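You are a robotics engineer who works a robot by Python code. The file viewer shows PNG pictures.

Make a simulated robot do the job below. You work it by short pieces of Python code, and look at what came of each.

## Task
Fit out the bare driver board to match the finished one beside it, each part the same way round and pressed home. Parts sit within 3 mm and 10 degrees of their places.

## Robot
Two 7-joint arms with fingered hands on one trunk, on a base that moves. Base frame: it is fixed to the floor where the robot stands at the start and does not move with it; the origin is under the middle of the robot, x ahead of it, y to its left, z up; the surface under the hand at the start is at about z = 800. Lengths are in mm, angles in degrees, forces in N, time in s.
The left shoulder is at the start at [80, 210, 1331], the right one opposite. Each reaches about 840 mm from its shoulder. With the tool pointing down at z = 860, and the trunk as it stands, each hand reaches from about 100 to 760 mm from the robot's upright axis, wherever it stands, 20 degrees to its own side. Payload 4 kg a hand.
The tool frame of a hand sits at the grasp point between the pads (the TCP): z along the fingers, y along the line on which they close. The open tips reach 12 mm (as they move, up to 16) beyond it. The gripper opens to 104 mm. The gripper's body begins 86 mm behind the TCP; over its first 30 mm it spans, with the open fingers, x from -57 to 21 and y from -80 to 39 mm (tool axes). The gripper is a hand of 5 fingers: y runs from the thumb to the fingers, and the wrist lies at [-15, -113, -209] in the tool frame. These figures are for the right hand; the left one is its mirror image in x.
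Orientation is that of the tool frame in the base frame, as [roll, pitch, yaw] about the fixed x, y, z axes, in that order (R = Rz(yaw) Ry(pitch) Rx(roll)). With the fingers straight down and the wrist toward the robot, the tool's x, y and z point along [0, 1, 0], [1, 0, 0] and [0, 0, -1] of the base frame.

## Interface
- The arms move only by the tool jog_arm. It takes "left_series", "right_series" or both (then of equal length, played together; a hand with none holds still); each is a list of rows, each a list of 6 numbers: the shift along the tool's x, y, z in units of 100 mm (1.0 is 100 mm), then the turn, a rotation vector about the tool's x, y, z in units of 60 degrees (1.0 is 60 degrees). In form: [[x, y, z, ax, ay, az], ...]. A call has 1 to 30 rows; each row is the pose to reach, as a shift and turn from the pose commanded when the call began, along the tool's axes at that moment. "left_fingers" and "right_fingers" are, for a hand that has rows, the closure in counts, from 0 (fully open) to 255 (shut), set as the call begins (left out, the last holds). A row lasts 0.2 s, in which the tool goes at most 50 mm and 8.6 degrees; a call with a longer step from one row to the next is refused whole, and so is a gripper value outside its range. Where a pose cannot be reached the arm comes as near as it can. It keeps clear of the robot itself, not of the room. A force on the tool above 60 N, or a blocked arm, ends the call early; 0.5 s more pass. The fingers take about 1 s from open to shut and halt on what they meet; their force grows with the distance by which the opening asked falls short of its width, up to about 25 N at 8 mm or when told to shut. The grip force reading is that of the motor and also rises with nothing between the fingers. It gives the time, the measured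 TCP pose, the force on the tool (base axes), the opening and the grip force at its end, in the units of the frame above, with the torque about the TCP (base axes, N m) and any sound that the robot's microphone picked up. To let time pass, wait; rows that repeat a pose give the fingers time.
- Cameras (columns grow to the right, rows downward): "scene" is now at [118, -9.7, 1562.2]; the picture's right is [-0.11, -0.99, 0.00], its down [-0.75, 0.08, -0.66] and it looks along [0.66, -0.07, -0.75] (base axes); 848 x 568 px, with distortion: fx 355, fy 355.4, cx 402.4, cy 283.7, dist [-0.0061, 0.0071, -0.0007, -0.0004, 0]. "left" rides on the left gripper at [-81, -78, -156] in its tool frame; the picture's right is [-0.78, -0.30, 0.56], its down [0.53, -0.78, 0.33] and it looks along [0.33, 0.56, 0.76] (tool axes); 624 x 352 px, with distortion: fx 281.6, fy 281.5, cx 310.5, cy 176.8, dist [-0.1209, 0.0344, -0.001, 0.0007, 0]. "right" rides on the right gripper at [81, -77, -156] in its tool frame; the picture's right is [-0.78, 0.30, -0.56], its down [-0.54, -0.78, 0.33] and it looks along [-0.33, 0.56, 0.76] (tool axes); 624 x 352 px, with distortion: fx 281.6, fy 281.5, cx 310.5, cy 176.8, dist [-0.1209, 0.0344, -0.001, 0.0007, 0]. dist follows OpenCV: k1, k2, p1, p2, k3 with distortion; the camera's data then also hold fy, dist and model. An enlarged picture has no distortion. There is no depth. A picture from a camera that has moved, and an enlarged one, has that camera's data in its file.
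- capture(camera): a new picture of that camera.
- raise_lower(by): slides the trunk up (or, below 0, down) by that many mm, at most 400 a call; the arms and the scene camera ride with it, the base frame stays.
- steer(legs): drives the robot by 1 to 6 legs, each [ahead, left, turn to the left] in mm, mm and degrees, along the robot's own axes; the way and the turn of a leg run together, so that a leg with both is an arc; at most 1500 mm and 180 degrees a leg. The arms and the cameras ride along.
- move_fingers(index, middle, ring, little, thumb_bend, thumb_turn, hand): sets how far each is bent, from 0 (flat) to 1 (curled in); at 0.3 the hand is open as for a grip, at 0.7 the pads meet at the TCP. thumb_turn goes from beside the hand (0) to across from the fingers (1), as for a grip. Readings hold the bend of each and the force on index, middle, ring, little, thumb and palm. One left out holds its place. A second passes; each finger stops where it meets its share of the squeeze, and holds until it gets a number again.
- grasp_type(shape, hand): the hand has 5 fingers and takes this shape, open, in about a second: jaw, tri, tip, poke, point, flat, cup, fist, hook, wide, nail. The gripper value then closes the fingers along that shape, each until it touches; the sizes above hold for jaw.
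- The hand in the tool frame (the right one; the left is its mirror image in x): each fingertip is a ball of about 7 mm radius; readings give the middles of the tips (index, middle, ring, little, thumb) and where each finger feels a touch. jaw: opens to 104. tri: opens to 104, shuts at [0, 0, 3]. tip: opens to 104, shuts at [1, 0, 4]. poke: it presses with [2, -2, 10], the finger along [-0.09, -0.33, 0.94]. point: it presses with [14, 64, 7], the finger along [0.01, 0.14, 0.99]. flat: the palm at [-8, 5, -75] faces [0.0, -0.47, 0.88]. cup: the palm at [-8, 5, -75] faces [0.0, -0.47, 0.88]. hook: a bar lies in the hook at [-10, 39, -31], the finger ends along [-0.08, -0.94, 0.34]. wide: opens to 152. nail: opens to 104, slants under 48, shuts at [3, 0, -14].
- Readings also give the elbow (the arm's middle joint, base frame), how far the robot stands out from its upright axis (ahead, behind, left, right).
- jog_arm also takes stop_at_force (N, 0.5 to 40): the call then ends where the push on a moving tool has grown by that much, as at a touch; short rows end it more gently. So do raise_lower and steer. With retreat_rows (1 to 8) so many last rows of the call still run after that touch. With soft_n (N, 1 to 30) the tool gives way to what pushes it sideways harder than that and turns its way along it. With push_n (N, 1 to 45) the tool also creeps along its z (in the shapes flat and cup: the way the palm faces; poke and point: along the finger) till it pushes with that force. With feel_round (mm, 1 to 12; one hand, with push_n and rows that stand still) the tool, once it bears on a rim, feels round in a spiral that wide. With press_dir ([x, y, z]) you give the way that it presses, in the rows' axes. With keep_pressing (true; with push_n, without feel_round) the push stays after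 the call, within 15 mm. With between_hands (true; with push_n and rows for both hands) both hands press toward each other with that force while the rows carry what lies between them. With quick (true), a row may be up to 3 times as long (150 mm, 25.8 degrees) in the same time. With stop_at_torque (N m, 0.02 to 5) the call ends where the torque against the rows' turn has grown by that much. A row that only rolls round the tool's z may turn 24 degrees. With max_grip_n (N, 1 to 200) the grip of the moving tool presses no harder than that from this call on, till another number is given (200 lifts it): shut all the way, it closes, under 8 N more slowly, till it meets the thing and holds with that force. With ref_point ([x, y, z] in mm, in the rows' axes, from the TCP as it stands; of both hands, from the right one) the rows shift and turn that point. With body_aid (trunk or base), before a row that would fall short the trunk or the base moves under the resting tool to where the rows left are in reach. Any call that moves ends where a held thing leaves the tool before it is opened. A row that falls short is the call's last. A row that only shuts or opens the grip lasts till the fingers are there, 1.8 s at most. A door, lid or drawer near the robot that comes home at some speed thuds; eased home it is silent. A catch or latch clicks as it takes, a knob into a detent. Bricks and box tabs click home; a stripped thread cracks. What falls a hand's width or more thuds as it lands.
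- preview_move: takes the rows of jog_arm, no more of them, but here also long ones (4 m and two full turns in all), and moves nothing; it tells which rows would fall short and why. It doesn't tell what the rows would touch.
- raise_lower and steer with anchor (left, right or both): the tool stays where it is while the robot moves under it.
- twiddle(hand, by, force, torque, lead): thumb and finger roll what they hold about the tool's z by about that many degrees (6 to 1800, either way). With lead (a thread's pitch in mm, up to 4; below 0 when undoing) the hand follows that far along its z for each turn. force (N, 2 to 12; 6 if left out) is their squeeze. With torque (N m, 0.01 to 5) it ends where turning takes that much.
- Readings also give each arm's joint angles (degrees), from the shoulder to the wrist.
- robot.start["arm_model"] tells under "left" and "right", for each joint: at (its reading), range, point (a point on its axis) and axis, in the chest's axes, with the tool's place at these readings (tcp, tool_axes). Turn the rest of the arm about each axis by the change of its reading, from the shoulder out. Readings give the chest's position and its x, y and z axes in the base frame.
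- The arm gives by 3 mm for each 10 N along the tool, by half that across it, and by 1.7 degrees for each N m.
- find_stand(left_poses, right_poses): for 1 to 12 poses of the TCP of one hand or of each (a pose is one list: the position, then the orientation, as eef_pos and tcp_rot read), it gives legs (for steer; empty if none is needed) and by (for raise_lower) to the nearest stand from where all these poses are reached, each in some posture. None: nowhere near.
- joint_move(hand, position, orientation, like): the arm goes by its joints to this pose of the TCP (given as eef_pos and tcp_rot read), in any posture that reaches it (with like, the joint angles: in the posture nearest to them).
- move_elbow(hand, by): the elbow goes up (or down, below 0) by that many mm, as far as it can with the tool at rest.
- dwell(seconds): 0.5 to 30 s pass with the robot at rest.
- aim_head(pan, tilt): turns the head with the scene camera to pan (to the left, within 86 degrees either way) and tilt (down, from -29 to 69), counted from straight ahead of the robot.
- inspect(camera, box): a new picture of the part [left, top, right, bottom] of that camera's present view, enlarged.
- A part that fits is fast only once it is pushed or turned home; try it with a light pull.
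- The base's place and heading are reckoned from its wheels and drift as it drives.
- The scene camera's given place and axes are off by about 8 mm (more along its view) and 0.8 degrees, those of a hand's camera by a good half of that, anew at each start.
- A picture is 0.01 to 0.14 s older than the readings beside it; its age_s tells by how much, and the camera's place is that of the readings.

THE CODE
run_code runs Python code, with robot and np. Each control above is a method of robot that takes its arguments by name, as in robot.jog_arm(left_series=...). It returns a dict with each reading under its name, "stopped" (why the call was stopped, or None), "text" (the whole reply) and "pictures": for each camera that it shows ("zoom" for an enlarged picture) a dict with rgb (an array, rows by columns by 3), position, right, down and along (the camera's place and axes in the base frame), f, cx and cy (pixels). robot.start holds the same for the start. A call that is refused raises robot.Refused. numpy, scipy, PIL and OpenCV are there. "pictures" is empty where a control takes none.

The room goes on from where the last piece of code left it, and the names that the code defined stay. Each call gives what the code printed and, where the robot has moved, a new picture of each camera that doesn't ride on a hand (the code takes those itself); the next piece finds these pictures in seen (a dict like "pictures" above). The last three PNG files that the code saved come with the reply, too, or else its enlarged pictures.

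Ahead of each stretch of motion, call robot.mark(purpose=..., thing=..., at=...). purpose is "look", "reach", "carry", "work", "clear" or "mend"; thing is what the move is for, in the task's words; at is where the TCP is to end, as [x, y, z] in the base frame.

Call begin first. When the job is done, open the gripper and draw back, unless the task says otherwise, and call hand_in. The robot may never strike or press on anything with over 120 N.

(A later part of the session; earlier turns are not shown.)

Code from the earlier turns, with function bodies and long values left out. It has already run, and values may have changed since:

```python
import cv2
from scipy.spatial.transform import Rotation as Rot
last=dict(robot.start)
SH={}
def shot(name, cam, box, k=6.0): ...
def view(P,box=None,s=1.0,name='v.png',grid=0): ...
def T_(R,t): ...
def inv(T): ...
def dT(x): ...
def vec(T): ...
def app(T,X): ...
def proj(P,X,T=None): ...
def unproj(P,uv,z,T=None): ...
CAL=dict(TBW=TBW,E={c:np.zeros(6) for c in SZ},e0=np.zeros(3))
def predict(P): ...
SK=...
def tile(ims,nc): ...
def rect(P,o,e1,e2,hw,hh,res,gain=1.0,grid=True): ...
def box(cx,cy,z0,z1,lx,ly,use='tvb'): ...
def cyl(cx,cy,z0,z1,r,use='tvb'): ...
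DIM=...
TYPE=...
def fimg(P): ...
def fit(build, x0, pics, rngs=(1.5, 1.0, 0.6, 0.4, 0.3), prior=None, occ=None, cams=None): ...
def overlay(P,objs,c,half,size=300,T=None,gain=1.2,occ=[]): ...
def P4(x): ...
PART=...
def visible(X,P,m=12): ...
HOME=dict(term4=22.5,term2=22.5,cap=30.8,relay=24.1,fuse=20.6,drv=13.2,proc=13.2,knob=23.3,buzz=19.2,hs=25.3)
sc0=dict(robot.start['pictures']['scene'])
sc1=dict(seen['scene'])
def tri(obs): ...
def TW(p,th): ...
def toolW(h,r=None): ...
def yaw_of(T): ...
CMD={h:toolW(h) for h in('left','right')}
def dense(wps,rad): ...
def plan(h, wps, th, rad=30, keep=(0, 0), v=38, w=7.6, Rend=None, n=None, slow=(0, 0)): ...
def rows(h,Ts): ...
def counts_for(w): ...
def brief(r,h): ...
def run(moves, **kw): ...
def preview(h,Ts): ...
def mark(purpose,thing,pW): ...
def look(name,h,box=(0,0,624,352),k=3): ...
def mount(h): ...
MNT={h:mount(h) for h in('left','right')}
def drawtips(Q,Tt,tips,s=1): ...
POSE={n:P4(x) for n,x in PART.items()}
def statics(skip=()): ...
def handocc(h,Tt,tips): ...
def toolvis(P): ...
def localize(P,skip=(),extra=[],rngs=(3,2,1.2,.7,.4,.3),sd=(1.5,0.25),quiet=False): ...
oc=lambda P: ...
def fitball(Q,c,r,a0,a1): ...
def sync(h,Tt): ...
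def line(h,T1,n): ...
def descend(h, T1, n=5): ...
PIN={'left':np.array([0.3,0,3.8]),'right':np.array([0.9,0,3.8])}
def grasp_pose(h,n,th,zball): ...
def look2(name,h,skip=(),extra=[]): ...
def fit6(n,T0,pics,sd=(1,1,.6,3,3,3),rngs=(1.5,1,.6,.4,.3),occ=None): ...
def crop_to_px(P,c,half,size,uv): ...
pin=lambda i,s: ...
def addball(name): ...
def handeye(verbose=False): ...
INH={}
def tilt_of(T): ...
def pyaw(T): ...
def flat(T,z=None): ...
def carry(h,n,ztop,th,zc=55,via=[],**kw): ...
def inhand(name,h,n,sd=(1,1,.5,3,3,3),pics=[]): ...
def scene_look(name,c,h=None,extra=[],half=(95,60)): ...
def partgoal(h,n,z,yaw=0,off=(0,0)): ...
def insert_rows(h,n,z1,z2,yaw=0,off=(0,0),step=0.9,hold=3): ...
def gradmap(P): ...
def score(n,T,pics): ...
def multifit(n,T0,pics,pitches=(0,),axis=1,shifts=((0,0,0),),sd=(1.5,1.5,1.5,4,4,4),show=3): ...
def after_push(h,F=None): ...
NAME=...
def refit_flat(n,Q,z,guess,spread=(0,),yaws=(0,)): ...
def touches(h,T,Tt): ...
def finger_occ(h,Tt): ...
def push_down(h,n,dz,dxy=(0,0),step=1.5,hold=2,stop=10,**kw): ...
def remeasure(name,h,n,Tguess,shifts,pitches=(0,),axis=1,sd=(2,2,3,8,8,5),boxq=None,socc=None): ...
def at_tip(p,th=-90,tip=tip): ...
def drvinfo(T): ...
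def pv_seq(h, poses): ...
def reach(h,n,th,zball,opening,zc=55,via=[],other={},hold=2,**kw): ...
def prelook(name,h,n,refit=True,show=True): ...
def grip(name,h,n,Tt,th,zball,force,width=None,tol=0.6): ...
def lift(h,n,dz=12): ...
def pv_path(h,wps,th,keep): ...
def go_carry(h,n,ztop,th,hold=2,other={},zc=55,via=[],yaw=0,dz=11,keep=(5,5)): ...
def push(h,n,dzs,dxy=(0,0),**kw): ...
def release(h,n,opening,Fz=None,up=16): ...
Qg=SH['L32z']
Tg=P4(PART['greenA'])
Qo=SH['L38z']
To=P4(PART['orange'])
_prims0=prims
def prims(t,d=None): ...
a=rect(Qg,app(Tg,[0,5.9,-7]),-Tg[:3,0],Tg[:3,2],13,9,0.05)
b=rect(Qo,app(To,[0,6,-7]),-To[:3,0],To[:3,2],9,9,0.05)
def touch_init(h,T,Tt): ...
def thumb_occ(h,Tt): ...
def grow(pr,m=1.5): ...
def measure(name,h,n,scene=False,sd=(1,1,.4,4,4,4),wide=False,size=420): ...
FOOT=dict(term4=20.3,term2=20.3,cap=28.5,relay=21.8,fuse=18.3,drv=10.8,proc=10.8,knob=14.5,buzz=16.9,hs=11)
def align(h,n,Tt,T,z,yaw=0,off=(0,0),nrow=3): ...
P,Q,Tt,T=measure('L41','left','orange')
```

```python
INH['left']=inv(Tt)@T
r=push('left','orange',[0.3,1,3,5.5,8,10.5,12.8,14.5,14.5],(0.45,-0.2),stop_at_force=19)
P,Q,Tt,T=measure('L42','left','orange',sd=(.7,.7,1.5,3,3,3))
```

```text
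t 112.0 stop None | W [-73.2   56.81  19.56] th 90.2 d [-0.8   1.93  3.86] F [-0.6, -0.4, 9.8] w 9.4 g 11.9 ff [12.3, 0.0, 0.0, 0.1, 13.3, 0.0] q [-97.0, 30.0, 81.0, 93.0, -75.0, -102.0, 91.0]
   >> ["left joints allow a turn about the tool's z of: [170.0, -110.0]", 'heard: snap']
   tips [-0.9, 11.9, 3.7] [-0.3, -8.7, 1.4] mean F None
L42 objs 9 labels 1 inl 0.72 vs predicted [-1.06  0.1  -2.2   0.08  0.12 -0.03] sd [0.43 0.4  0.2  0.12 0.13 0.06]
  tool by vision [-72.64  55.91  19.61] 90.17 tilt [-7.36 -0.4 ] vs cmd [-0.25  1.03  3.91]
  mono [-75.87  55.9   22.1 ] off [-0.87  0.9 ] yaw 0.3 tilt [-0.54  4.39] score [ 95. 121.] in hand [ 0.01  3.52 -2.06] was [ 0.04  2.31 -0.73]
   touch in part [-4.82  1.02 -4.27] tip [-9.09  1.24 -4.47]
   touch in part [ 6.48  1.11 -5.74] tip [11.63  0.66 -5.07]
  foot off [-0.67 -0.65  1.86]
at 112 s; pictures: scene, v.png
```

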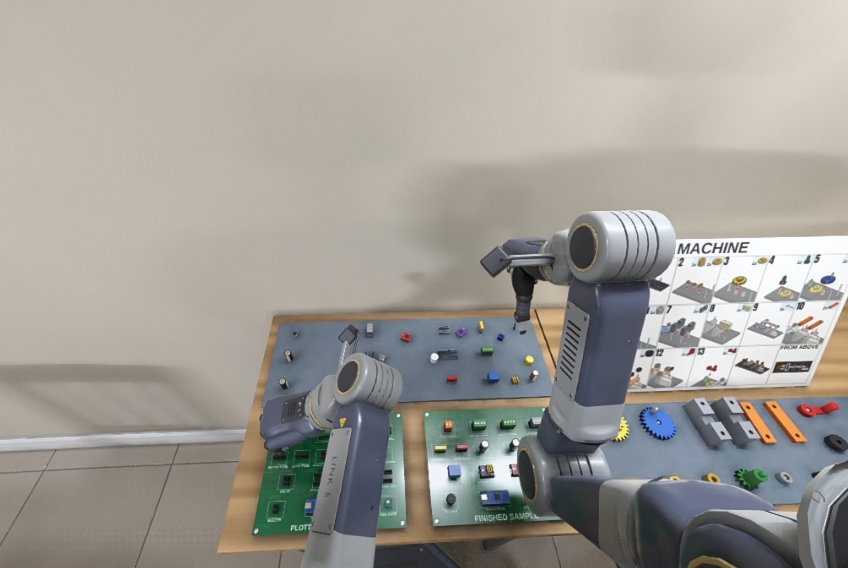

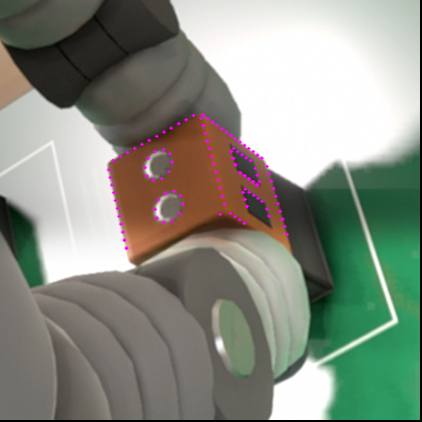

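```python
r=release('left','orange',24)
PART['grey'][2]=16.1; POSE['grey']=P4(PART['grey']); PART['greenB'][2]=16.0; POSE['greenB']=P4(PART['greenB'])
r=reach('left','grey',PART['grey'][3]-90,12.4,33)
P,Q,Tt=prelook('L43','left','grey'); print(last['left_elbow'])
```

```text
t 113.2 stop None | W [-73.54  56.08  32.96] th 90.3 d [-1.15  1.2  -1.87] F [-0.6, -0.9, -0.4] w 23.0 g 0.1 ff [0.0, 0.1, 0.0, 0.0, 0.0, 0.1] q [-97.0, 32.0, 80.0, 95.0, -77.0, -102.0, 89.0]
   >> ["left joints allow a turn about the tool's z of: [160.0, -110.0]"]
t 117.7 stop None | W [ 52.75 268.63  14.28] th 0.5 d [-1.5   2.08 -1.62] F [0.5, 0.5, -0.3] w 32.8 g 0.2 ff [0.1, 0.0, 0.1, 0.0, 0.1, 0.0] q [-62.0, 39.0, 59.0, 75.0, -34.0, -59.0, 2.0]
   >> ["left joints allow a turn about the tool's z of: [120.0, -90.0]"]
L43 objs 6 labels 0 inl 0.85 vs predicted [-0.41  1.17 -0.87 -0.03 -0.05  0.02] sd [0.49 0.52 0.25 0.15 0.15 0.11]
  tool by vision [ 53.2  268.42  14.53] 0.42 tilt [ 0.12 -0.43] vs cmd [-1.04  1.87 -1.37]
  refit d [-0.    0.03 -0.25] inl 0.97 n 128
  pinch centre in part [ 1.82  1.03 -5.05] tips [-0.4, 23.0, 4.0] [0.1, -24.5, 2.6]
[486.6, 79.6, 988.9]
at 118 s; pictures: scene, v.png
```

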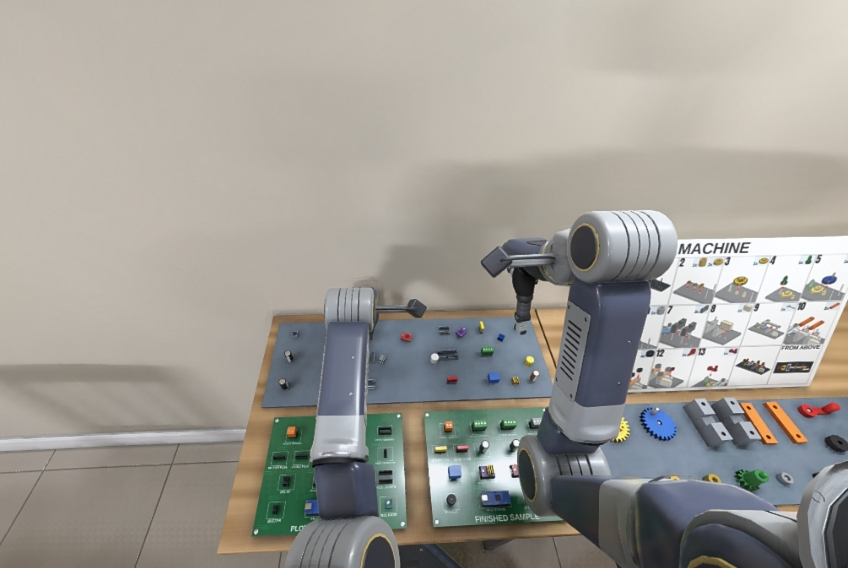

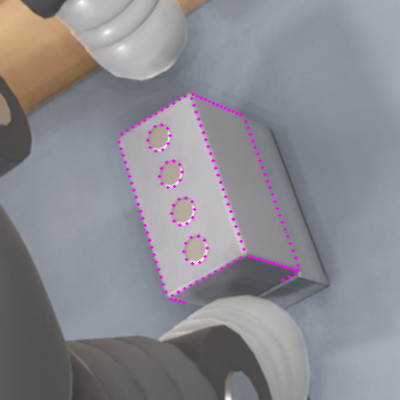

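```python
def grip(name,h,n,Tt,th,zball,force,width=None,tol=0.7,gain=0.8):
    sync(h,Tt); G=grasp_pose(h,n,th,zball); G[:3,3]=Tt[:3,3]+gain*(G[:3,3]-Tt[:3,3]); mark('reach',NAME[n],G[:3,3])
    if np.linalg.norm(G[:3,3]-Tt[:3,3])>tol*gain: run({h:([G]*2,None)})
    else: G=CMD[h]
    r=run({h:([G],255 if width is None else counts_for(width))},max_grip_n=force)
    P,Q,Tt=look2(name,h,skip=[n]); Q['occ']=thumb_occ(h,Tt); c=[]
    for Ti in (POSE[n],touch_init(h,POSE[n],Tt)):
        T,x,info=fit6(n,Ti,[Q],sd=(1.5,1.5,.3,4,4,4),rngs=(2,1.5,1,.6,.4,.3)); c.append((score(n,T,[Q]),T))
    c.sort(key=lambda o:-o[0][0]); T=c[0][1]; print('  moved',vec(inv(POSE[n])@T),'score',np.round(c[0][0])); touches(h,T,Tt)
    INH[h]=inv(Tt)@T; print('  in hand',INH[h][:3,3]); view(overlay(Q,[(T,prims(TYPE[n]))],T[:3,3]-[0,0,5],22,size=300,occ=Q['occ']),name='g.png'); return P,Q,Tt,T
P,Q,Tt,T=grip('L44','left','grey',Tt,PART['grey'][3]-90,12.4,12)
r=go_carry('left','grey',32.5,-90)
P,Q,Tt,T=measure('L45','left','grey',scene=True)
```

```text
t 118.5 stop None | W [ 53.78 267.21  15.58] th -0.2 d [-0.27  0.27 -0.04] F [-0.7, -0.7, 0.0] w 32.8 g 0.1 ff [0.0, 0.0, 0.0, 0.0, 0.1, 0.0] q [-63.0, 38.0, 59.0, 75.0, -33.0, -59.0, 2.0]
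   >> ["left joints allow a turn about the tool's z of: [120.0, -90.0]"]
t 120.0 stop None | W [ 53.88 267.22  15.68] th -0.2 d [-0.17  0.28  0.06] F [-0.3, -0.2, 0.5] w 16.0 g 12.2 ff [10.8, 0.0, 0.0, 0.1, 10.8, 0.0] q [-63.0, 38.0, 59.0, 75.0, -33.0, -59.0, 2.0]
   >> ["left joints allow a turn about the tool's z of: [120.0, -90.0]"]
L44 objs 5 labels 0 inl 0.82 vs predicted [-0.25  0.22 -0.53  0.05  0.    0.06] sd [0.5  0.56 0.29 0.16 0.15 0.12]
  tool by vision [ 54.53 266.53  15.63] -0.09 tilt [0.01 0.08] vs cmd [ 0.49 -0.42 -0.  ]
  moved [ 0.23  0.01  0.06  1.35 -0.81 -0.44] score [ 89. 146.]
   touch in part [10.76 -0.41 -4.97] tip [15.55  0.83 -4.66]
   touch in part [-11.53  -0.07  -3.29] tip [-17.03   0.68  -3.44]
  in hand [-0.11 -1.12 -0.54]
t 124.8 stop None | W [85.28 54.54 31.37] th -89.5 d [ 0.17 -0.57 -0.57] F [-0.1, 0.0, 0.6] w 16.8 g 12.2 ff [11.6, 0.1, 0.0, 0.0, 11.5, 0.1] q [-68.0, 16.0, 55.0, 100.0, 24.0, -103.0, -74.0]
   >> ["left joints allow a turn about the tool's z of: [20.0, -260.0]"]
L45 objs 16 labels 8 inl 0.80 vs predicted [-1.16 -0.18  0.72 -0.11  0.01  0.12] sd [0.23 0.27 0.09 0.07 0.06 0.05]
  tool by vision [83.89 54.24 30.89] -89.58 tilt [-0.67 -1.36] vs cmd [-1.21 -0.87 -1.05]
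  mono [82.9  53.32 31.62] off [-1.1  -1.68] yaw 1.6 tilt [1.02 2.82] score [ 90. 140.] in hand [-0.93 -1.01 -0.7 ] was [-0.11 -1.12 -0.54]
SL45 objs 14 labels 11 inl 0.82 vs predicted [-0.16 -0.53 -0.09 -0.04  0.03 -0.  ] sd [0.93 0.93 0.45 0.09 0.07 0.04]
  stereo [83.01 53.46 31.39] off [-0.99 -1.54] yaw 1.2 tilt [0.5  2.52] scene score [ 90. 148.]
   touch in part [11.29 -0.21 -3.3 ] tip [14.79  0.16 -4.4 ]
   touch in part [-10.81  -0.18  -3.95] tip [-16.51   0.29  -3.42]
  foot off [-1.17 -2.43 11.11]
at 125 s; pictures: scene, g.png, v.png
```

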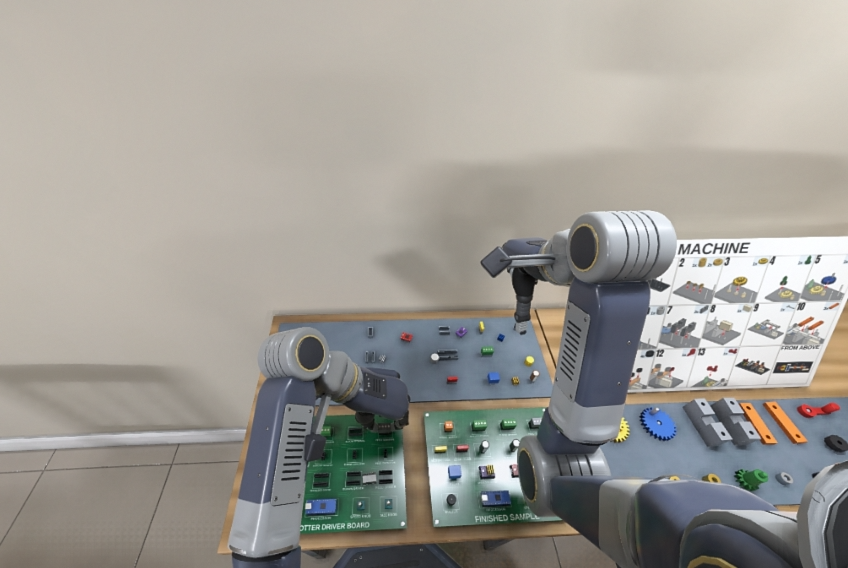

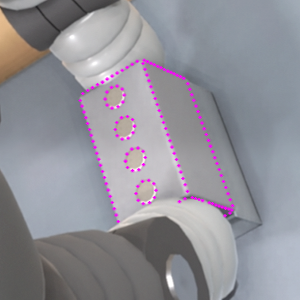

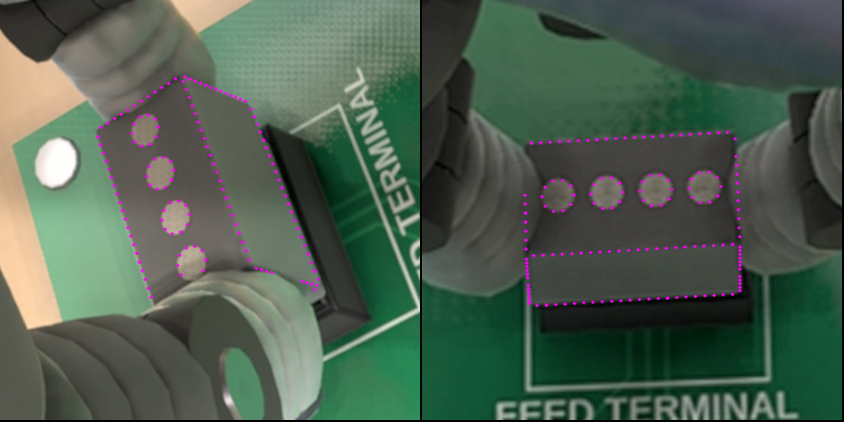

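```python
def seat(name,h,n,Tt,T,scene=False,yaw=0,extra=5.8,tol=0.9,gap=8.6,stop=19):
    t=TYPE[n]; z1=HOME[t]+gap
    for it in range(2):
        align(h,n,Tt,T,z1,yaw); P,Q,Tt,T=measure(name+'a%d'%it,h,n,scene=scene); f=app(T,[0,0,-FOOT[t]])[:2]-SK[n]
        if np.abs(f).max()<tol+0.3: break
    else: print('not aligned'); return P,Q,Tt,T
    sync(h,Tt); INH[h]=inv(Tt)@T; d=T[2,3]-HOME[t]+extra; k=int(np.ceil((d-1)/2.4))
    r=push(h,n,[0.3,1]+list(np.linspace(1,d,k+1)[1:])+[d],-0.65*f,stop_at_force=stop)
    P,Q,Tt,T=measure(name+'p',h,n,sd=(.7,.7,1.5,3,3,3),scene=scene); return P,Q,Tt,T
P,Q,Tt,T=seat('L46','left','grey',Tt,T,scene=True)
```

```text
t 126.0 stop None | W [84.36 54.76 29.77] th -90.9 d [-0.55 -1.02 -0.87] F [-0.1, 1.1, -0.1] w 17.6 g 11.7 ff [11.6, 0.0, 0.0, 0.1, 11.6, 0.0] q [-69.0, 15.0, 55.0, 100.0, 25.0, -101.0, -76.0]
   >> ["left joints allow a turn about the tool's z of: [20.0, -260.0]"]
L46a0 objs 16 labels 7 inl 0.76 vs predicted [-2.33 -0.9   0.64 -0.    0.03  0.18] sd [0.23 0.26 0.09 0.06 0.06 0.05]
  tool by vision [85.02 55.31 30.81] -90.83 tilt [-0.14  1.21] vs cmd [ 0.11 -0.47  0.16]
  mono [84.25 54.82 31.47] off [ 0.25 -0.18] yaw -0.6 tilt [1.23 1.42] score [ 81. 139.] in hand [-0.49 -0.76 -0.67] was [-0.78 -0.9  -0.47]
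SL46a0 objs 15 labels 12 inl 0.81 vs predicted [ 0.   -0.56  0.03 -0.05  0.01  0.01] sd [0.88 0.91 0.43 0.08 0.07 0.04]
  stereo [84.27 54.84 31.42] off [ 0.27 -0.16] yaw -1.0 tilt [ 0.96 -0.39] scene score [ 91. 146.]
   touch in part [10.79 -0.74 -3.78] tip [14.7   0.08 -4.32]
   touch in part [-11.42  -0.92  -3.2 ] tip [-16.61  -0.33  -3.86]
  foot off [-0.07 -0.02 11.13]
t 128.0 stop None | W [85.33 55.14 22.87] th -90.9 d [ 0.27 -0.18  6.79] F [0.4, 2.3, 14.6] w 19.2 g 12.0 ff [13.1, 0.1, 0.0, 0.0, 14.5, 0.0] q [-69.0, 14.0, 55.0, 99.0, 26.0, -99.0, -76.0]
   >> ["left joints allow a turn about the tool's z of: [30.0, -260.0]"]
   tips [-0.5, 13.9, 3.9] [0.8, -17.2, 1.8] mean F None
L46p objs 13 labels 6 inl 0.79 vs predicted [-1.52 -0.46 -0.59 -0.09  0.11  0.1 ] sd [0.25 0.25 0.1  0.07 0.07 0.05]
  tool by vision [85.66 55.36 22.73] -90.82 tilt [0.14 1.49] vs cmd [0.6  0.04 6.64]
  mono [84.14 54.6  25.82] off [ 0.14 -0.4 ] yaw -1.3 tilt [ 0.39 -0.3 ] score [103. 145.] in hand [-0.7  -1.5  -3.11] was [-0.47 -0.74 -0.62]
SL46p objs 15 labels 12 inl 0.83 vs predicted [-0.08 -0.14 -0.23 -0.    0.01 -0.01] sd [0.92 0.88 0.43 0.08 0.07 0.04]
  stereo [84.22 54.72 25.64] off [ 0.22 -0.28] yaw -1.3 tilt [ 0.12 -0.33] scene score [ 92. 155.]
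   touch in part [10.95  0.14 -7.79] tip [15.35  0.36 -6.77]
   touch in part [-11.37   1.49  -5.15] tip [-15.77   1.34  -4.77]
  foot off [ 0.18 -0.16  5.34]
at 128 s; pictures: scene, v.png
```

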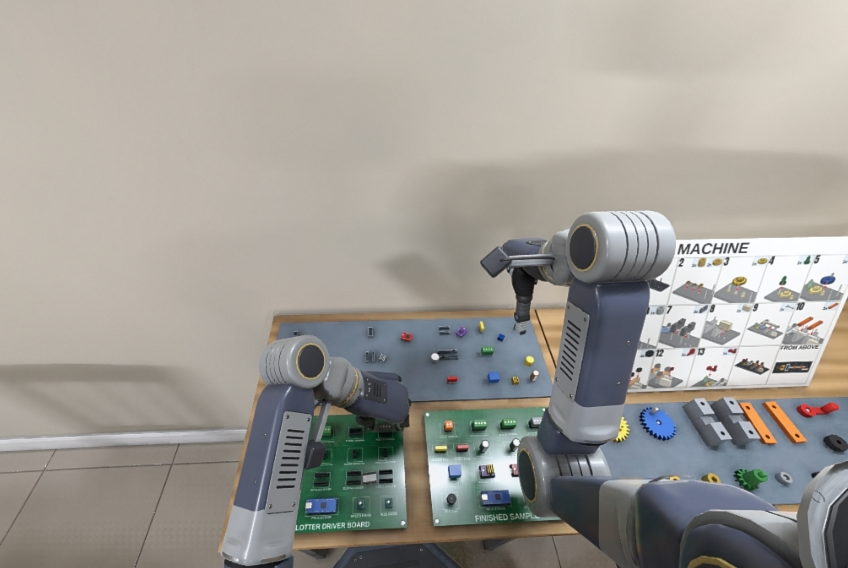

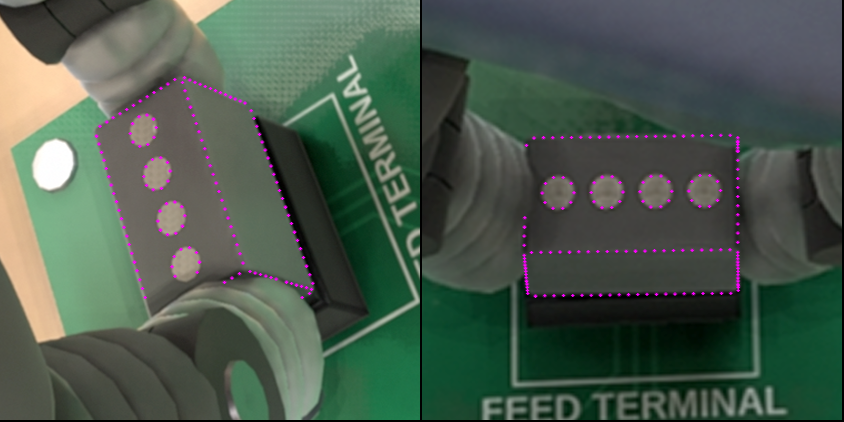

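```python
INH['left']=inv(Tt)@T
r=push('left','grey',[0,0,2,4,6,7,7],max_grip_n=20,stop_at_force=16,fingers=255)
P,Q,Tt,T=measure('L47','left','grey',sd=(.7,.7,1.5,3,3,3),scene=True)
```

```text
t 129.6 stop None | W [85.98 55.8  17.97] th -90.8 d [0.92 0.48 8.89] F [-0.5, 2.0, 18.1] w 18.4 g 20.2 ff [21.2, 0.1, 0.0, 0.0, 23.6, 0.0] q [-69.0, 13.0, 55.0, 99.0, 26.0, -98.0, -76.0]
   >> ["left joints allow a turn about the tool's z of: [30.0, -260.0]", 'heard: snap']
   tips [-1.4, 12.9, 3.5] [0.4, -17.4, 0.8] mean F None
L47 objs 12 labels 6 inl 0.79 vs predicted [-1.83 -1.28 -0.11 -0.   -0.04  0.07] sd [0.24 0.26 0.1  0.07 0.07 0.05]
  tool by vision [85.69 55.93 18.01] -90.75 tilt [0.24 1.53] vs cmd [0.63 0.6  8.93]
  mono [84.09 54.99 22.23] off [ 0.09 -0.01] yaw -1.9 tilt [0.57 0.54] score [104. 142.] in hand [-0.84 -1.57 -4.25] was [-0.58 -1.42 -2.94]
SL47 objs 15 labels 12 inl 0.83 vs predicted [-0.   -0.06 -0.51  0.01  0.   -0.01] sd [0.9  0.87 0.41 0.08 0.07 0.04]
  stereo [84.24 55.2  21.9 ] off [0.24 0.2 ] yaw -2.2 tilt [0.09 0.68] scene score [ 81. 150.]
   touch in part [11.87 -0.38 -7.18] tip [14.37 -0.11 -7.36]
   touch in part [-11.15   0.02  -6.47] tip [-15.98   0.83  -4.75]
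  foot off [ 0.21 -0.04  1.6 ]
at 130 s; pictures: scene, v.png
```

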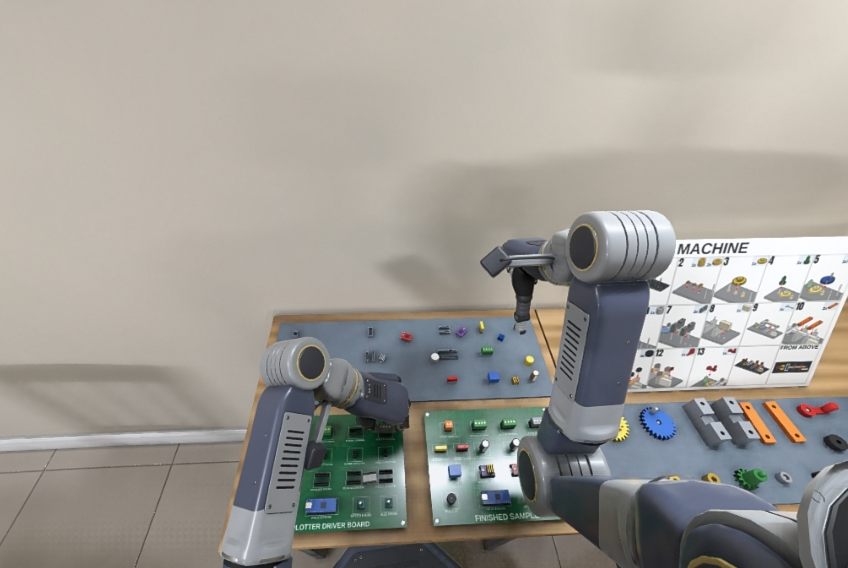

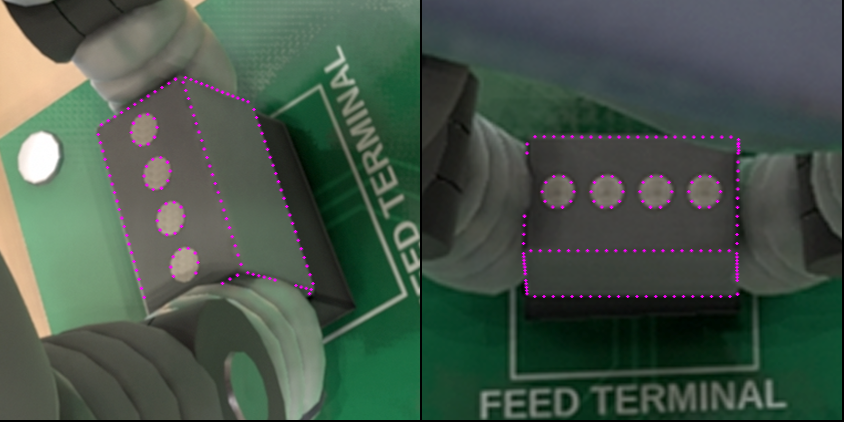

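```python
def yz(P,uv):
    o=P['T'][:3,3]; d=unproj(P,uv,0)-o; return o[1:],d[1:]
(o1,d1),(o2,d2)=yz(sc0,[600,180.5]),yz(sc1,[720,240.5]); t=np.linalg.solve(np.c_[d1,-d2],o2-o1); yzp=o1+t[0]*d1; print('poster top edge y,z',yzp,'top-left',unproj(sc0,[525,180.5],yzp[1]))
handeye()
r=release('left','grey',30)
sync('right',toolW('right')); PIN['right']=np.array([0.6,-1.0,3.5])
p0=CMD['left'][:3,3]; TsL=plan('left',[[p0[0],p0[1],75],[-200,110,100]],-90,rad=25,keep=(20,0)); print(preview('left',TsL)[:100])
r=reach('right','greenB',90,30,35,zc=60,other={'left':(TsL,None)})
P,Q,Tt=prelook('R48','right','greenB'); print(addball('R48'),last['right_elbow'])
```

```text
poster top edge y,z [266.24 251.04] top-left [505.66 268.56 251.04]
TBW [633.15 109.77 811.95   0.02   0.02 -94.88] L [-0.72 -1.43 -0.4  -0.17  0.02 -0.42] R [-0.91  1.19  2.54 -0.23 -0.17  0.17]
t 130.9 stop None | W [85.43 54.52 30.28] th -90.8 d [ 0.3  -0.51 -0.7 ] F [0.3, 0.9, -0.2] w 32.4 g 0.0 ff [0.1, 0.0, 0.1, 0.1, 0.0, 0.0] q [-68.0, 14.0, 54.0, 101.0, 25.0, -101.0, -75.0]
   >> ["left joints allow a turn about the tool's z of: [30.0, -260.0]"]
every row is in reach
left fingertips at the last pose, as now bent (base frame): [[758.0, 277.0, 90
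t 135.9 stop None | W [291.74 205.42  34.37] th 90.1 d [-2.14 -0.85  0.87] F [0.1, 0.8, -1.5] w 36.2 g 0.0 ff [0.0, 0.0, 0.0, 0.0, 0.0, 0.0] q [22.0, 31.0, -5.0, 74.0, 41.0, -109.0, -91.0]
   >> ["left joints allow a turn about the tool's z of: [120.0, -160.0]", "right joints allow a turn about the tool's z of: [280.0, -110.0]"]
t 135.9 stop None | W [-198.92  110.83  101.77] th -90.0 d [1.08 0.83 1.77] F [-0.4, -0.3, 0.0] w 32.7 g 0.1 ff [0.0, 0.1, 0.1, 0.1, 0.0, 0.1] q [53.0, 39.0, -42.0, 86.0, 68.0, -115.0, -83.0]
   >> ["left joints allow a turn about the tool's z of: [120.0, -160.0]", "right joints allow a turn about the tool's z of: [280.0, -110.0]"]
R48 objs 14 labels 0 inl 0.65 vs predicted [ 0.79  1.04 -0.97 -0.12 -0.06 -0.02] sd [0.41 0.36 0.13 0.09 0.1  0.09]
  tool by vision [292.06 205.65  34.49] 90.08 tilt [0.25 0.07] vs cmd [-1.82 -0.62  0.99]
  refit d [-0.12 -0.   -0.73] inl 0.98 n 141
  pinch centre in part [-1.68 -0.62 14.99] tips [-0.6, 24.7, 4.2] [0.4, -24.3, 2.8]
(array([-0.69, 24.61,  4.21]), np.float64(6.795468237422491)) [543.0, -224.9, 964.8]
at 136 s; pictures: scene, v.png
```

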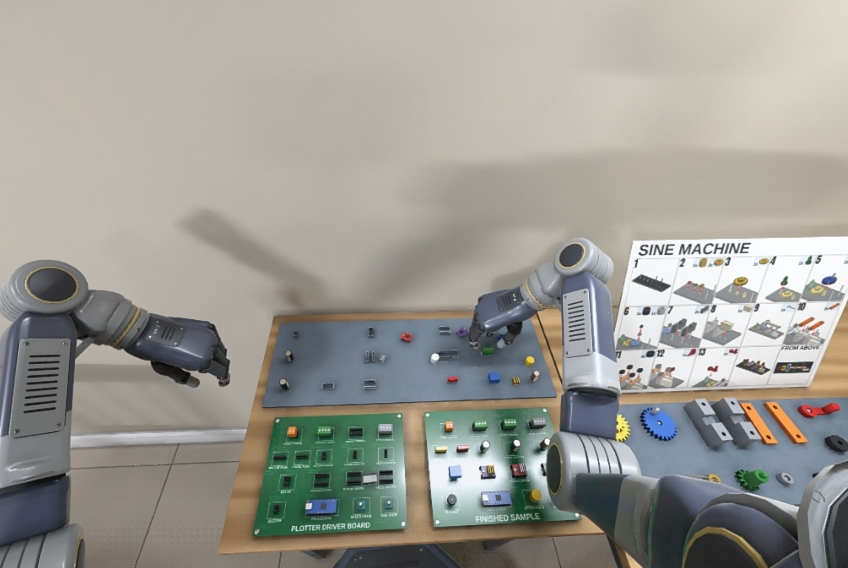

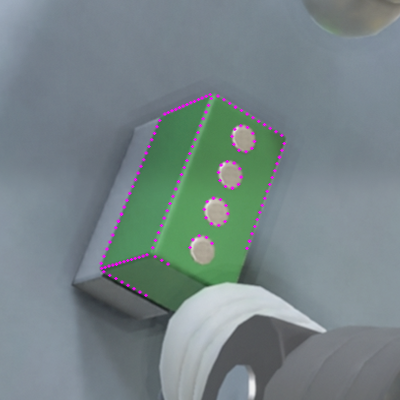

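```python
S=scene_look('S48',np.array([260,190,0.]),'right'); tips=last['right_fingertips']
ci=app(Tt,tips[0]); c_s,r_s=fitball(S,ci,6.85,-10,150); c_q,r_q=fitball(Q,ci,6.85,30,220)
X=tri([(S,proj(S,c_s)),(Q,proj(Q,c_q))]); print('index stereo in tool',app(inv(Tt),X),r_s,r_q,'reading',tips[0], 'miss',np.linalg.norm(np.cross(X-c_s,(c_s-S['T'][:3,3])/np.linalg.norm(c_s-S['T'][:3,3]))))
im=overlay(S,[],ci+[20,0,0],40,size=700); h=40*S['f']/app(inv(S['T']),ci+[20,0,0])[2]; uv=(proj(S,X)-proj(S,ci+[20,0,0]))*350/h+350; cv2.circle(im,(int(uv[0]),int(uv[1])),int(6.85*350/40),(255,0,0),1)
view(tile([im,overlay(S,[],np.array([375,265,8.]),14,size=350,gain=1.8)],2));
```

```text
S48 objs 17 labels 0 inl 0.72 vs predicted [-0.32  0.09 -0.86  0.03  0.02 -0.04] sd [0.95 0.9  0.37 0.07 0.07 0.03]
index stereo in tool [-0.77 24.46  3.96] 7.565237106356061 6.732020872242007 reading [-0.6, 24.7, 4.2] miss 0.24980897696172022
at 136 s; pictures: v.png
```

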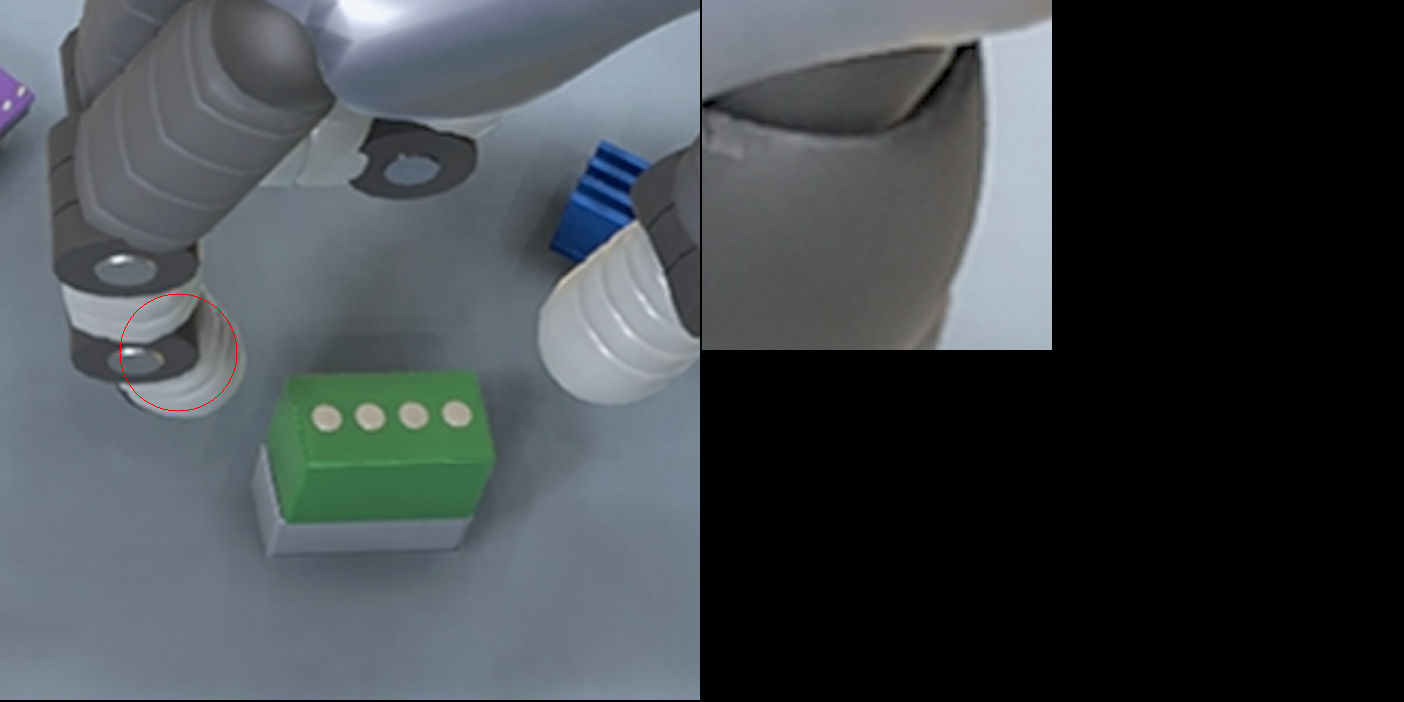

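```python
PIN['right']=np.array([0.0,-1.0,3.5])
sync('right',Tt); G=grasp_pose('right','greenB',90+PART['greenB'][3],12.3); mark('reach',NAME['greenB'],G[:3,3])
r=run({'right':(descend('right',G,4)+[G],None)})
P,Q,Tt=prelook('R49','right','greenB',show=False)
P,Q,Tt,T=grip('R50','right','greenB',Tt,90+PART['greenB'][3],12.3,17,tol=0.9)
r=go_carry('right','greenB',32.5,90,zc=58)
P,Q,Tt,T=measure('R51','right','greenB',scene=True)
```

```text
t 137.0 stop None | W [293.31 205.85  14.17] th 89.7 d [-0.45  0.18 -1.63] F [-0.3, -0.3, 0.0] w 36.2 g 0.1 ff [0.0, 0.1, 0.1, 0.1, 0.0, 0.0] q [23.0, 30.0, -5.0, 71.0, 41.0, -106.0, -94.0]
   >> ["right joints allow a turn about the tool's z of: [280.0, -110.0]"]
R49 objs 12 labels 0 inl 0.71 vs predicted [ 0.34  0.42  0.11 -0.02 -0.05 -0.06] sd [0.4  0.36 0.15 0.1  0.1  0.1 ]
  tool by vision [293.57 205.13  14.91] 89.56 tilt [-0.25  0.01] vs cmd [-0.19 -0.54 -0.89]
  refit d [-0.04  0.06  0.06] inl 0.91 n 169
  pinch centre in part [-0.16 -0.6  -4.59] tips [-0.6, 24.7, 4.2] [0.4, -24.3, 2.8]
t 137.8 stop None | W [294.28 206.24  15.47] th 89.7 d [ 0.59  0.63 -0.15] F [1.0, -0.4, -0.2] w 36.2 g 0.2 ff [0.0, 0.0, 0.0, 0.0, 0.0, 0.0] q [23.0, 30.0, -5.0, 71.0, 41.0, -106.0, -94.0]
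   >> ["right joints allow a turn about the tool's z of: [280.0, -110.0]"]
t 139.5 stop None | W [294.38 206.34  15.47] th 89.7 d [ 0.68  0.74 -0.15] F [-0.2, 0.0, -0.4] w 19.5 g 16.8 ff [14.6, 0.0, 0.0, 0.0, 14.6, 0.1] q [23.0, 30.0, -5.0, 71.0, 41.0, -106.0, -94.0]
   >> ["right joints allow a turn about the tool's z of: [280.0, -110.0]"]
R50 objs 11 labels 0 inl 0.66 vs predicted [ 0.03  0.32 -0.74 -0.05 -0.1  -0.02] sd [0.42 0.36 0.15 0.1  0.11 0.1 ]
  tool by vision [293.6  205.97  15.24] 89.60 tilt [-0.31 -0.03] vs cmd [-0.09  0.36 -0.38]
  moved [-0.85  0.17  0.11 -0.38 -1.08  0.81] score [112. 139.]
   touch in part [-10.07   0.26  -4.13] tip [-14.07   0.32  -4.13]
   touch in part [11.34 -0.29 -3.45] tip [17.04 -0.27 -3.79]
  in hand [ 0.07 -0.27 -0.87]
t 143.1 stop None | W [30.98 55.09 32.06] th 89.1 d [-0.72  0.    0.43] F [0.4, -0.4, 0.5] w 18.9 g 17.3 ff [14.9, 0.0, 0.1, 0.0, 14.9, 0.1] q [-8.0, 8.0, -20.0, 102.0, 34.0, -86.0, -52.0]
   >> ["right joints allow a turn about the tool's z of: [120.0, -170.0]"]
R51 objs 18 labels 11 inl 0.80 vs predicted [-0.03 -0.07 -0.49  0.04  0.06 -0.02] sd [0.23 0.29 0.08 0.07 0.06 0.05]
  tool by vision [31.37 55.4  32.19] 89.10 tilt [-1.28  0.34] vs cmd [-0.34  0.31  0.56]
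  mono [31.14 54.34 33.26] off [-0.86 -0.66] yaw -0.1 tilt [-2.59  5.96] score [ 93. 132.] in hand [ 1.05  0.23 -1.07] was [ 0.07 -0.27 -0.87]
SR51 objs 22 labels 16 inl 0.83 vs predicted [ 0.34  0.32 -0.37  0.04 -0.01  0.02] sd [0.77 0.81 0.4  0.07 0.06 0.04]
  stereo [31.36 53.96 33.67] off [-0.64 -1.04] yaw 0.9 tilt [-0.77  1.81] scene score [ 83. 139.]
   touch in part [-10.01  -0.14  -5.75] tip [-14.69  -0.42  -4.99]
   touch in part [11.06  0.35 -4.87] tip [16.   -0.14 -3.76]
  foot off [-0.37 -1.68 13.38]
at 143 s; pictures: scene, t.png, g.png, v.png
```

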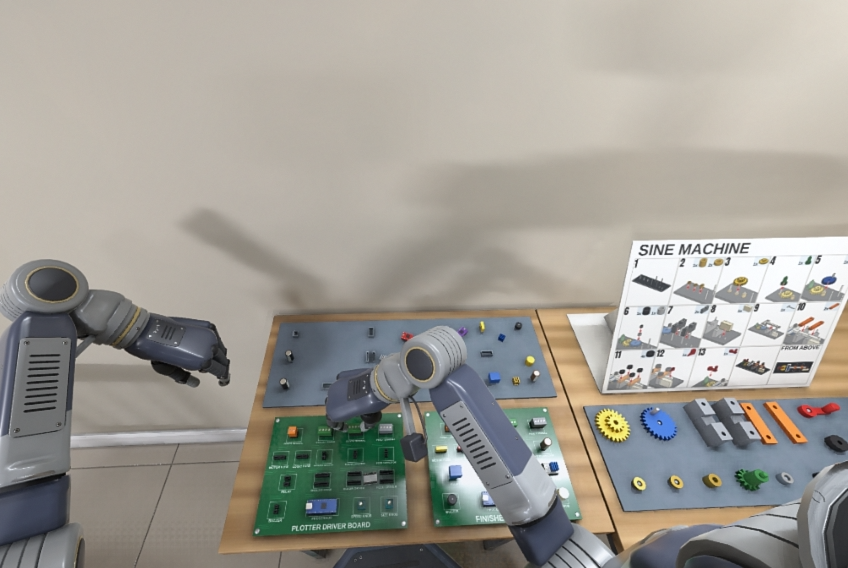

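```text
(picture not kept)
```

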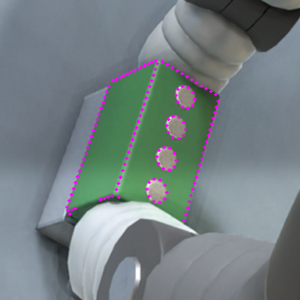

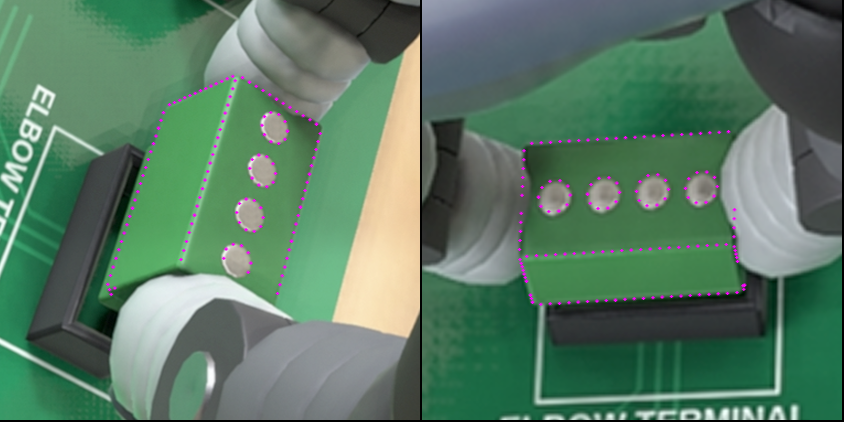

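```python
P,Q,Tt,T=seat('R52','right','greenB',Tt,T,scene=True,extra=8.5,stop=24)
```

```text
t 144.2 stop None | W [32.16 56.59 28.16] th 88.2 d [ 0.15  0.11 -1.51] F [-0.2, 0.5, -0.8] w 18.9 g 16.7 ff [15.0, 0.1, 0.1, 0.0, 14.9, 0.0] q [-8.0, 6.0, -20.0, 103.0, 33.0, -84.0, -53.0]
   >> ["right joints allow a turn about the tool's z of: [130.0, -180.0]"]
R52a0 objs 17 labels 11 inl 0.81 vs predicted [ 0.52 -0.57  1.02 -0.02  0.06  0.03] sd [0.23 0.28 0.08 0.07 0.06 0.05]
  tool by vision [32.19 56.92 29.5 ] 88.19 tilt [-2.12  2.1 ] vs cmd [ 0.18  0.44 -0.17]
  mono [32.37 55.52 31.12] off [0.37 0.52] yaw -0.7 tilt [-1.14  4.05] score [ 96. 134.] in hand [ 1.34 -0.16 -1.68] was [ 1.43  0.02 -1.49]
SR52a0 objs 21 labels 16 inl 0.83 vs predicted [ 0.03 -0.24 -0.16 -0.01  0.   -0.01] sd [0.78 0.81 0.4  0.07 0.06 0.04]
  stereo [32.3  55.55 31.1 ] off [0.3  0.55] yaw -0.4 tilt [-0.8   3.09] scene score [ 53. 142.]
   touch in part [-10.97   0.44  -4.88] tip [-14.89  -0.35  -4.95]
   touch in part [10.37  0.78 -4.95] tip [15.81  0.07 -4.19]
  foot off [ 0.58 -0.55 10.83]
t 146.4 stop None | W [32.01 59.59 20.86] th 88.2 d [0.2  2.31 8.47] F [-1.9, -2.6, 18.3] w 20.6 g 17.4 ff [17.3, 0.1, 0.0, 0.0, 18.8, 0.1] q [-7.0, 6.0, -19.0, 101.0, 33.0, -82.0, -54.0]
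   >> ["right joints allow a turn about the tool's z of: [130.0, -180.0]"]
   tips [2.5, 14.4, 2.7] [1.0, -16.8, 1.5] mean F None
R52p objs 17 labels 10 inl 0.82 vs predicted [ 0.09  0.01 -0.05  0.    0.06 -0.05] sd [0.24 0.27 0.07 0.07 0.07 0.06]
  tool by vision [31.62 58.73 20.98] 88.14 tilt [-2.63  2.45] vs cmd [-0.19  1.45  8.59]
  mono [33.44 57.53 25.87] off [1.44 2.53] yaw -0.9 tilt [3.66 7.72] score [118. 137.] in hand [ 0.94 -1.63 -5.01] was [ 1.32 -0.09 -1.66]
SR52p objs 21 labels 16 inl 0.82 vs predicted [ 0.46 -0.09 -0.27 -0.01 -0.01  0.02] sd [0.78 0.81 0.4  0.07 0.06 0.04]
  stereo [33.17 57.79 25.43] off [1.17 2.79] yaw -0.8 tilt [3.77 7.85] scene score [ 88. 145.]
   touch in part [-10.87   0.22  -6.82] tip [-15.67  -0.15  -7.68]
   touch in part [12.13  0.36 -6.48] tip [15.53  0.48 -5.78]
  foot off [-0.16  0.01  5.37]
at 146 s; pictures: scene, v.png
```

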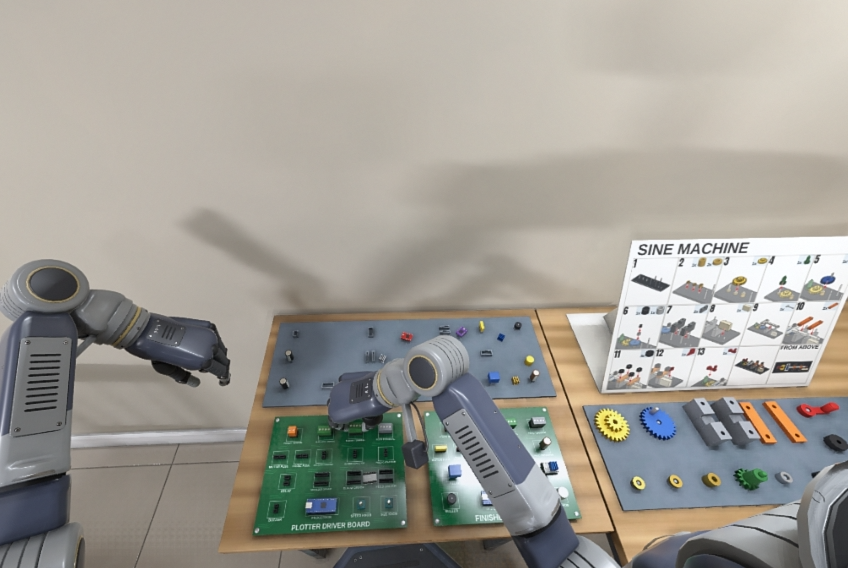

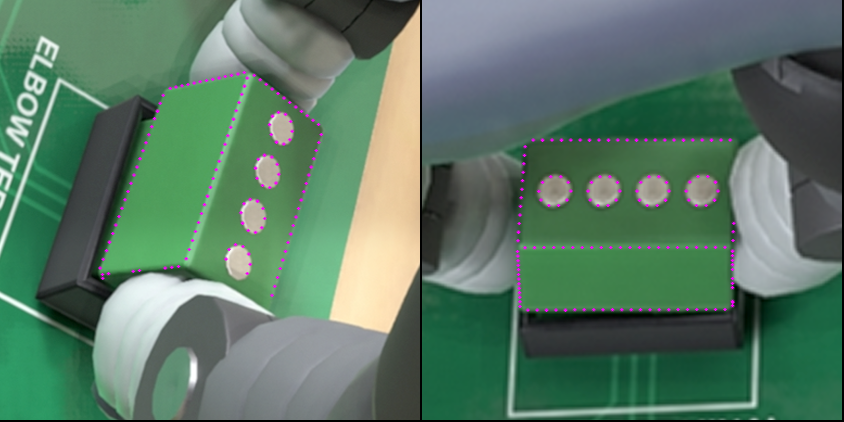

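```python
INH['right']=inv(Tt)@T
r=push('right','greenB',[-1,-1,0,2,4,5.5,5.5],(-1.0,-2.8),stop_at_force=12)
P,Q,Tt,T=measure('R53','right','greenB',sd=(1,1,1.5,5,5,3),scene=True,wide=True)
```

```text
t 148.0 stop None | W [30.89 56.28 16.46] th 88.1 d [0.08 1.8  9.57] F [1.1, -2.0, 20.2] w 20.2 g 16.5 ff [16.8, 0.0, 0.0, 0.1, 19.2, 0.0] q [-8.0, 5.0, -20.0, 101.0, 33.0, -81.0, -55.0]
   >> ["right joints allow a turn about the tool's z of: [130.0, -180.0]", 'heard: snap']
   tips [2.5, 14.4, 2.7] [-1.2, -16.4, 1.1] mean F None
R53 objs 18 labels 10 inl 0.81 vs predicted [ 0.71  0.49 -0.51  0.05  0.09 -0.08] sd [0.24 0.26 0.07 0.07 0.07 0.06]
  tool by vision [31.1  56.02 16.95] 88.03 tilt [-2.52  2.69] vs cmd [ 0.3   1.54 10.06]
  mono [32.42 54.4  23.41] off [ 0.42 -0.6 ] yaw 1.8 tilt [-0.68 -0.11] score [129. 149.] in hand [ 1.27 -1.07 -6.58] was [ 0.7  -1.37 -4.55]
SR53 objs 21 labels 16 inl 0.83 vs predicted [ 0.24 -0.19 -0.13 -0.01 -0.01  0.01] sd [0.78 0.81 0.4  0.07 0.06 0.04]
  stereo [31.95 54.89 22.61] off [-0.05 -0.11] yaw 2.1 tilt [-0.39  0.1 ] scene score [ 94. 154.]
   touch in part [-10.9    0.02  -8.23] tip [-15.5   -0.16  -7.71]
   touch in part [10.41  0.35 -8.26] tip [15.53  1.24 -7.56]
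  foot off [ 0.09 -0.14  2.31]
at 148 s; pictures: scene, v.png
```

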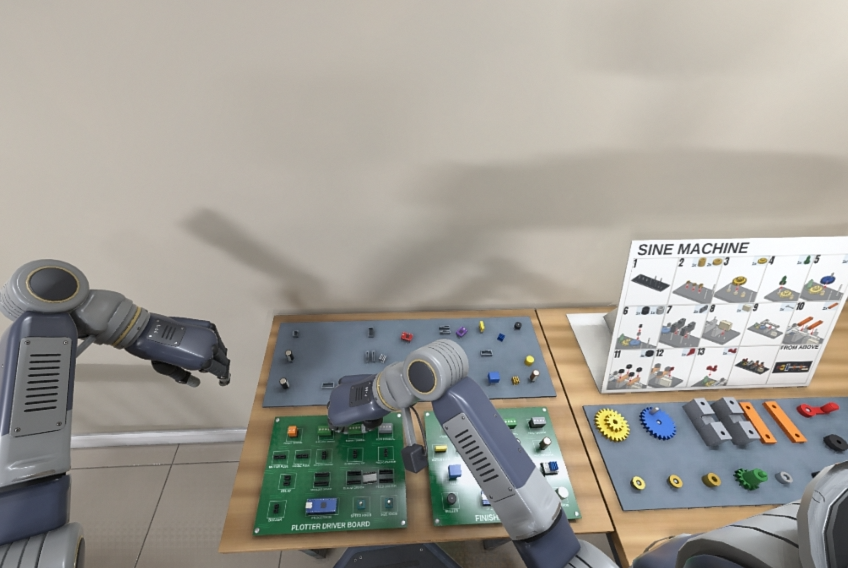

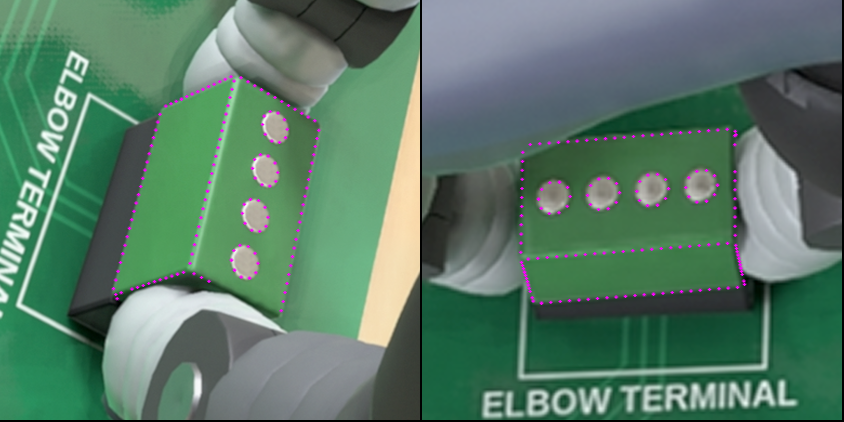

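```python
def release(h,n,opening,Fz=None,up=16):
    Fz=last[h+'_force'][2] if Fz is None else Fz; T0=CMD[h].copy(); d=max(0,0.45*Fz)
    Ts=[T_(T0[:3,:3],T0[:3,3]+[0,0,z]) for z in (d,d+1,d+up*0.45,d+up)]; mark('clear',NAME[n],Ts[-1][:3,3])
    POSE[n]=P4([*SK[n],HOME[TYPE[n]],0]); return run({h:(Ts,counts_for(opening))})
r=release('right','greenB',30)
r=reach('right','relay',90,14.3,31,zc=58)
P,Q,Tt=prelook('R54','right','relay')
```

```text
t 150.0 stop None | W [30.1  56.01 30.96] th 88.3 d [-0.71  1.53 -1.02] F [0.2, -1.2, 0.1] w 31.6 g 0.0 ff [0.1, 0.1, 0.0, 0.0, 0.1, 0.0] q [-8.0, 6.0, -20.0, 103.0, 33.0, -84.0, -52.0]
   >> ["right joints allow a turn about the tool's z of: [130.0, -180.0]"]
t 153.1 stop None | W [293.97 146.49  17.07] th 90.1 d [ 0.14  1.1  -0.73] F [-0.4, -1.1, -0.7] w 32.7 g 0.0 ff [0.0, 0.0, 0.1, 0.0, 0.0, 0.1] q [30.0, 20.0, -10.0, 86.0, 42.0, -111.0, -92.0]
   >> ["right joints allow a turn about the tool's z of: [170.0, -130.0]"]
R54 objs 11 labels 0 inl 0.66 vs predicted [ 0.93  0.09 -0.14  0.03  0.09  0.01] sd [0.37 0.27 0.14 0.08 0.1  0.06]
  tool by vision [294.46 145.8   17.84] 90.08 tilt [-0.15  0.18] vs cmd [0.64 0.41 0.04]
  refit d [ 0.16  0.06 -1.09] inl 0.92 n 140
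  pinch centre in part [ 0.46  0.37 -3.51] tips [0.1, 23.3, 3.7] [-0.5, -23.3, 2.8]
at 153 s; pictures: scene, v.png
```

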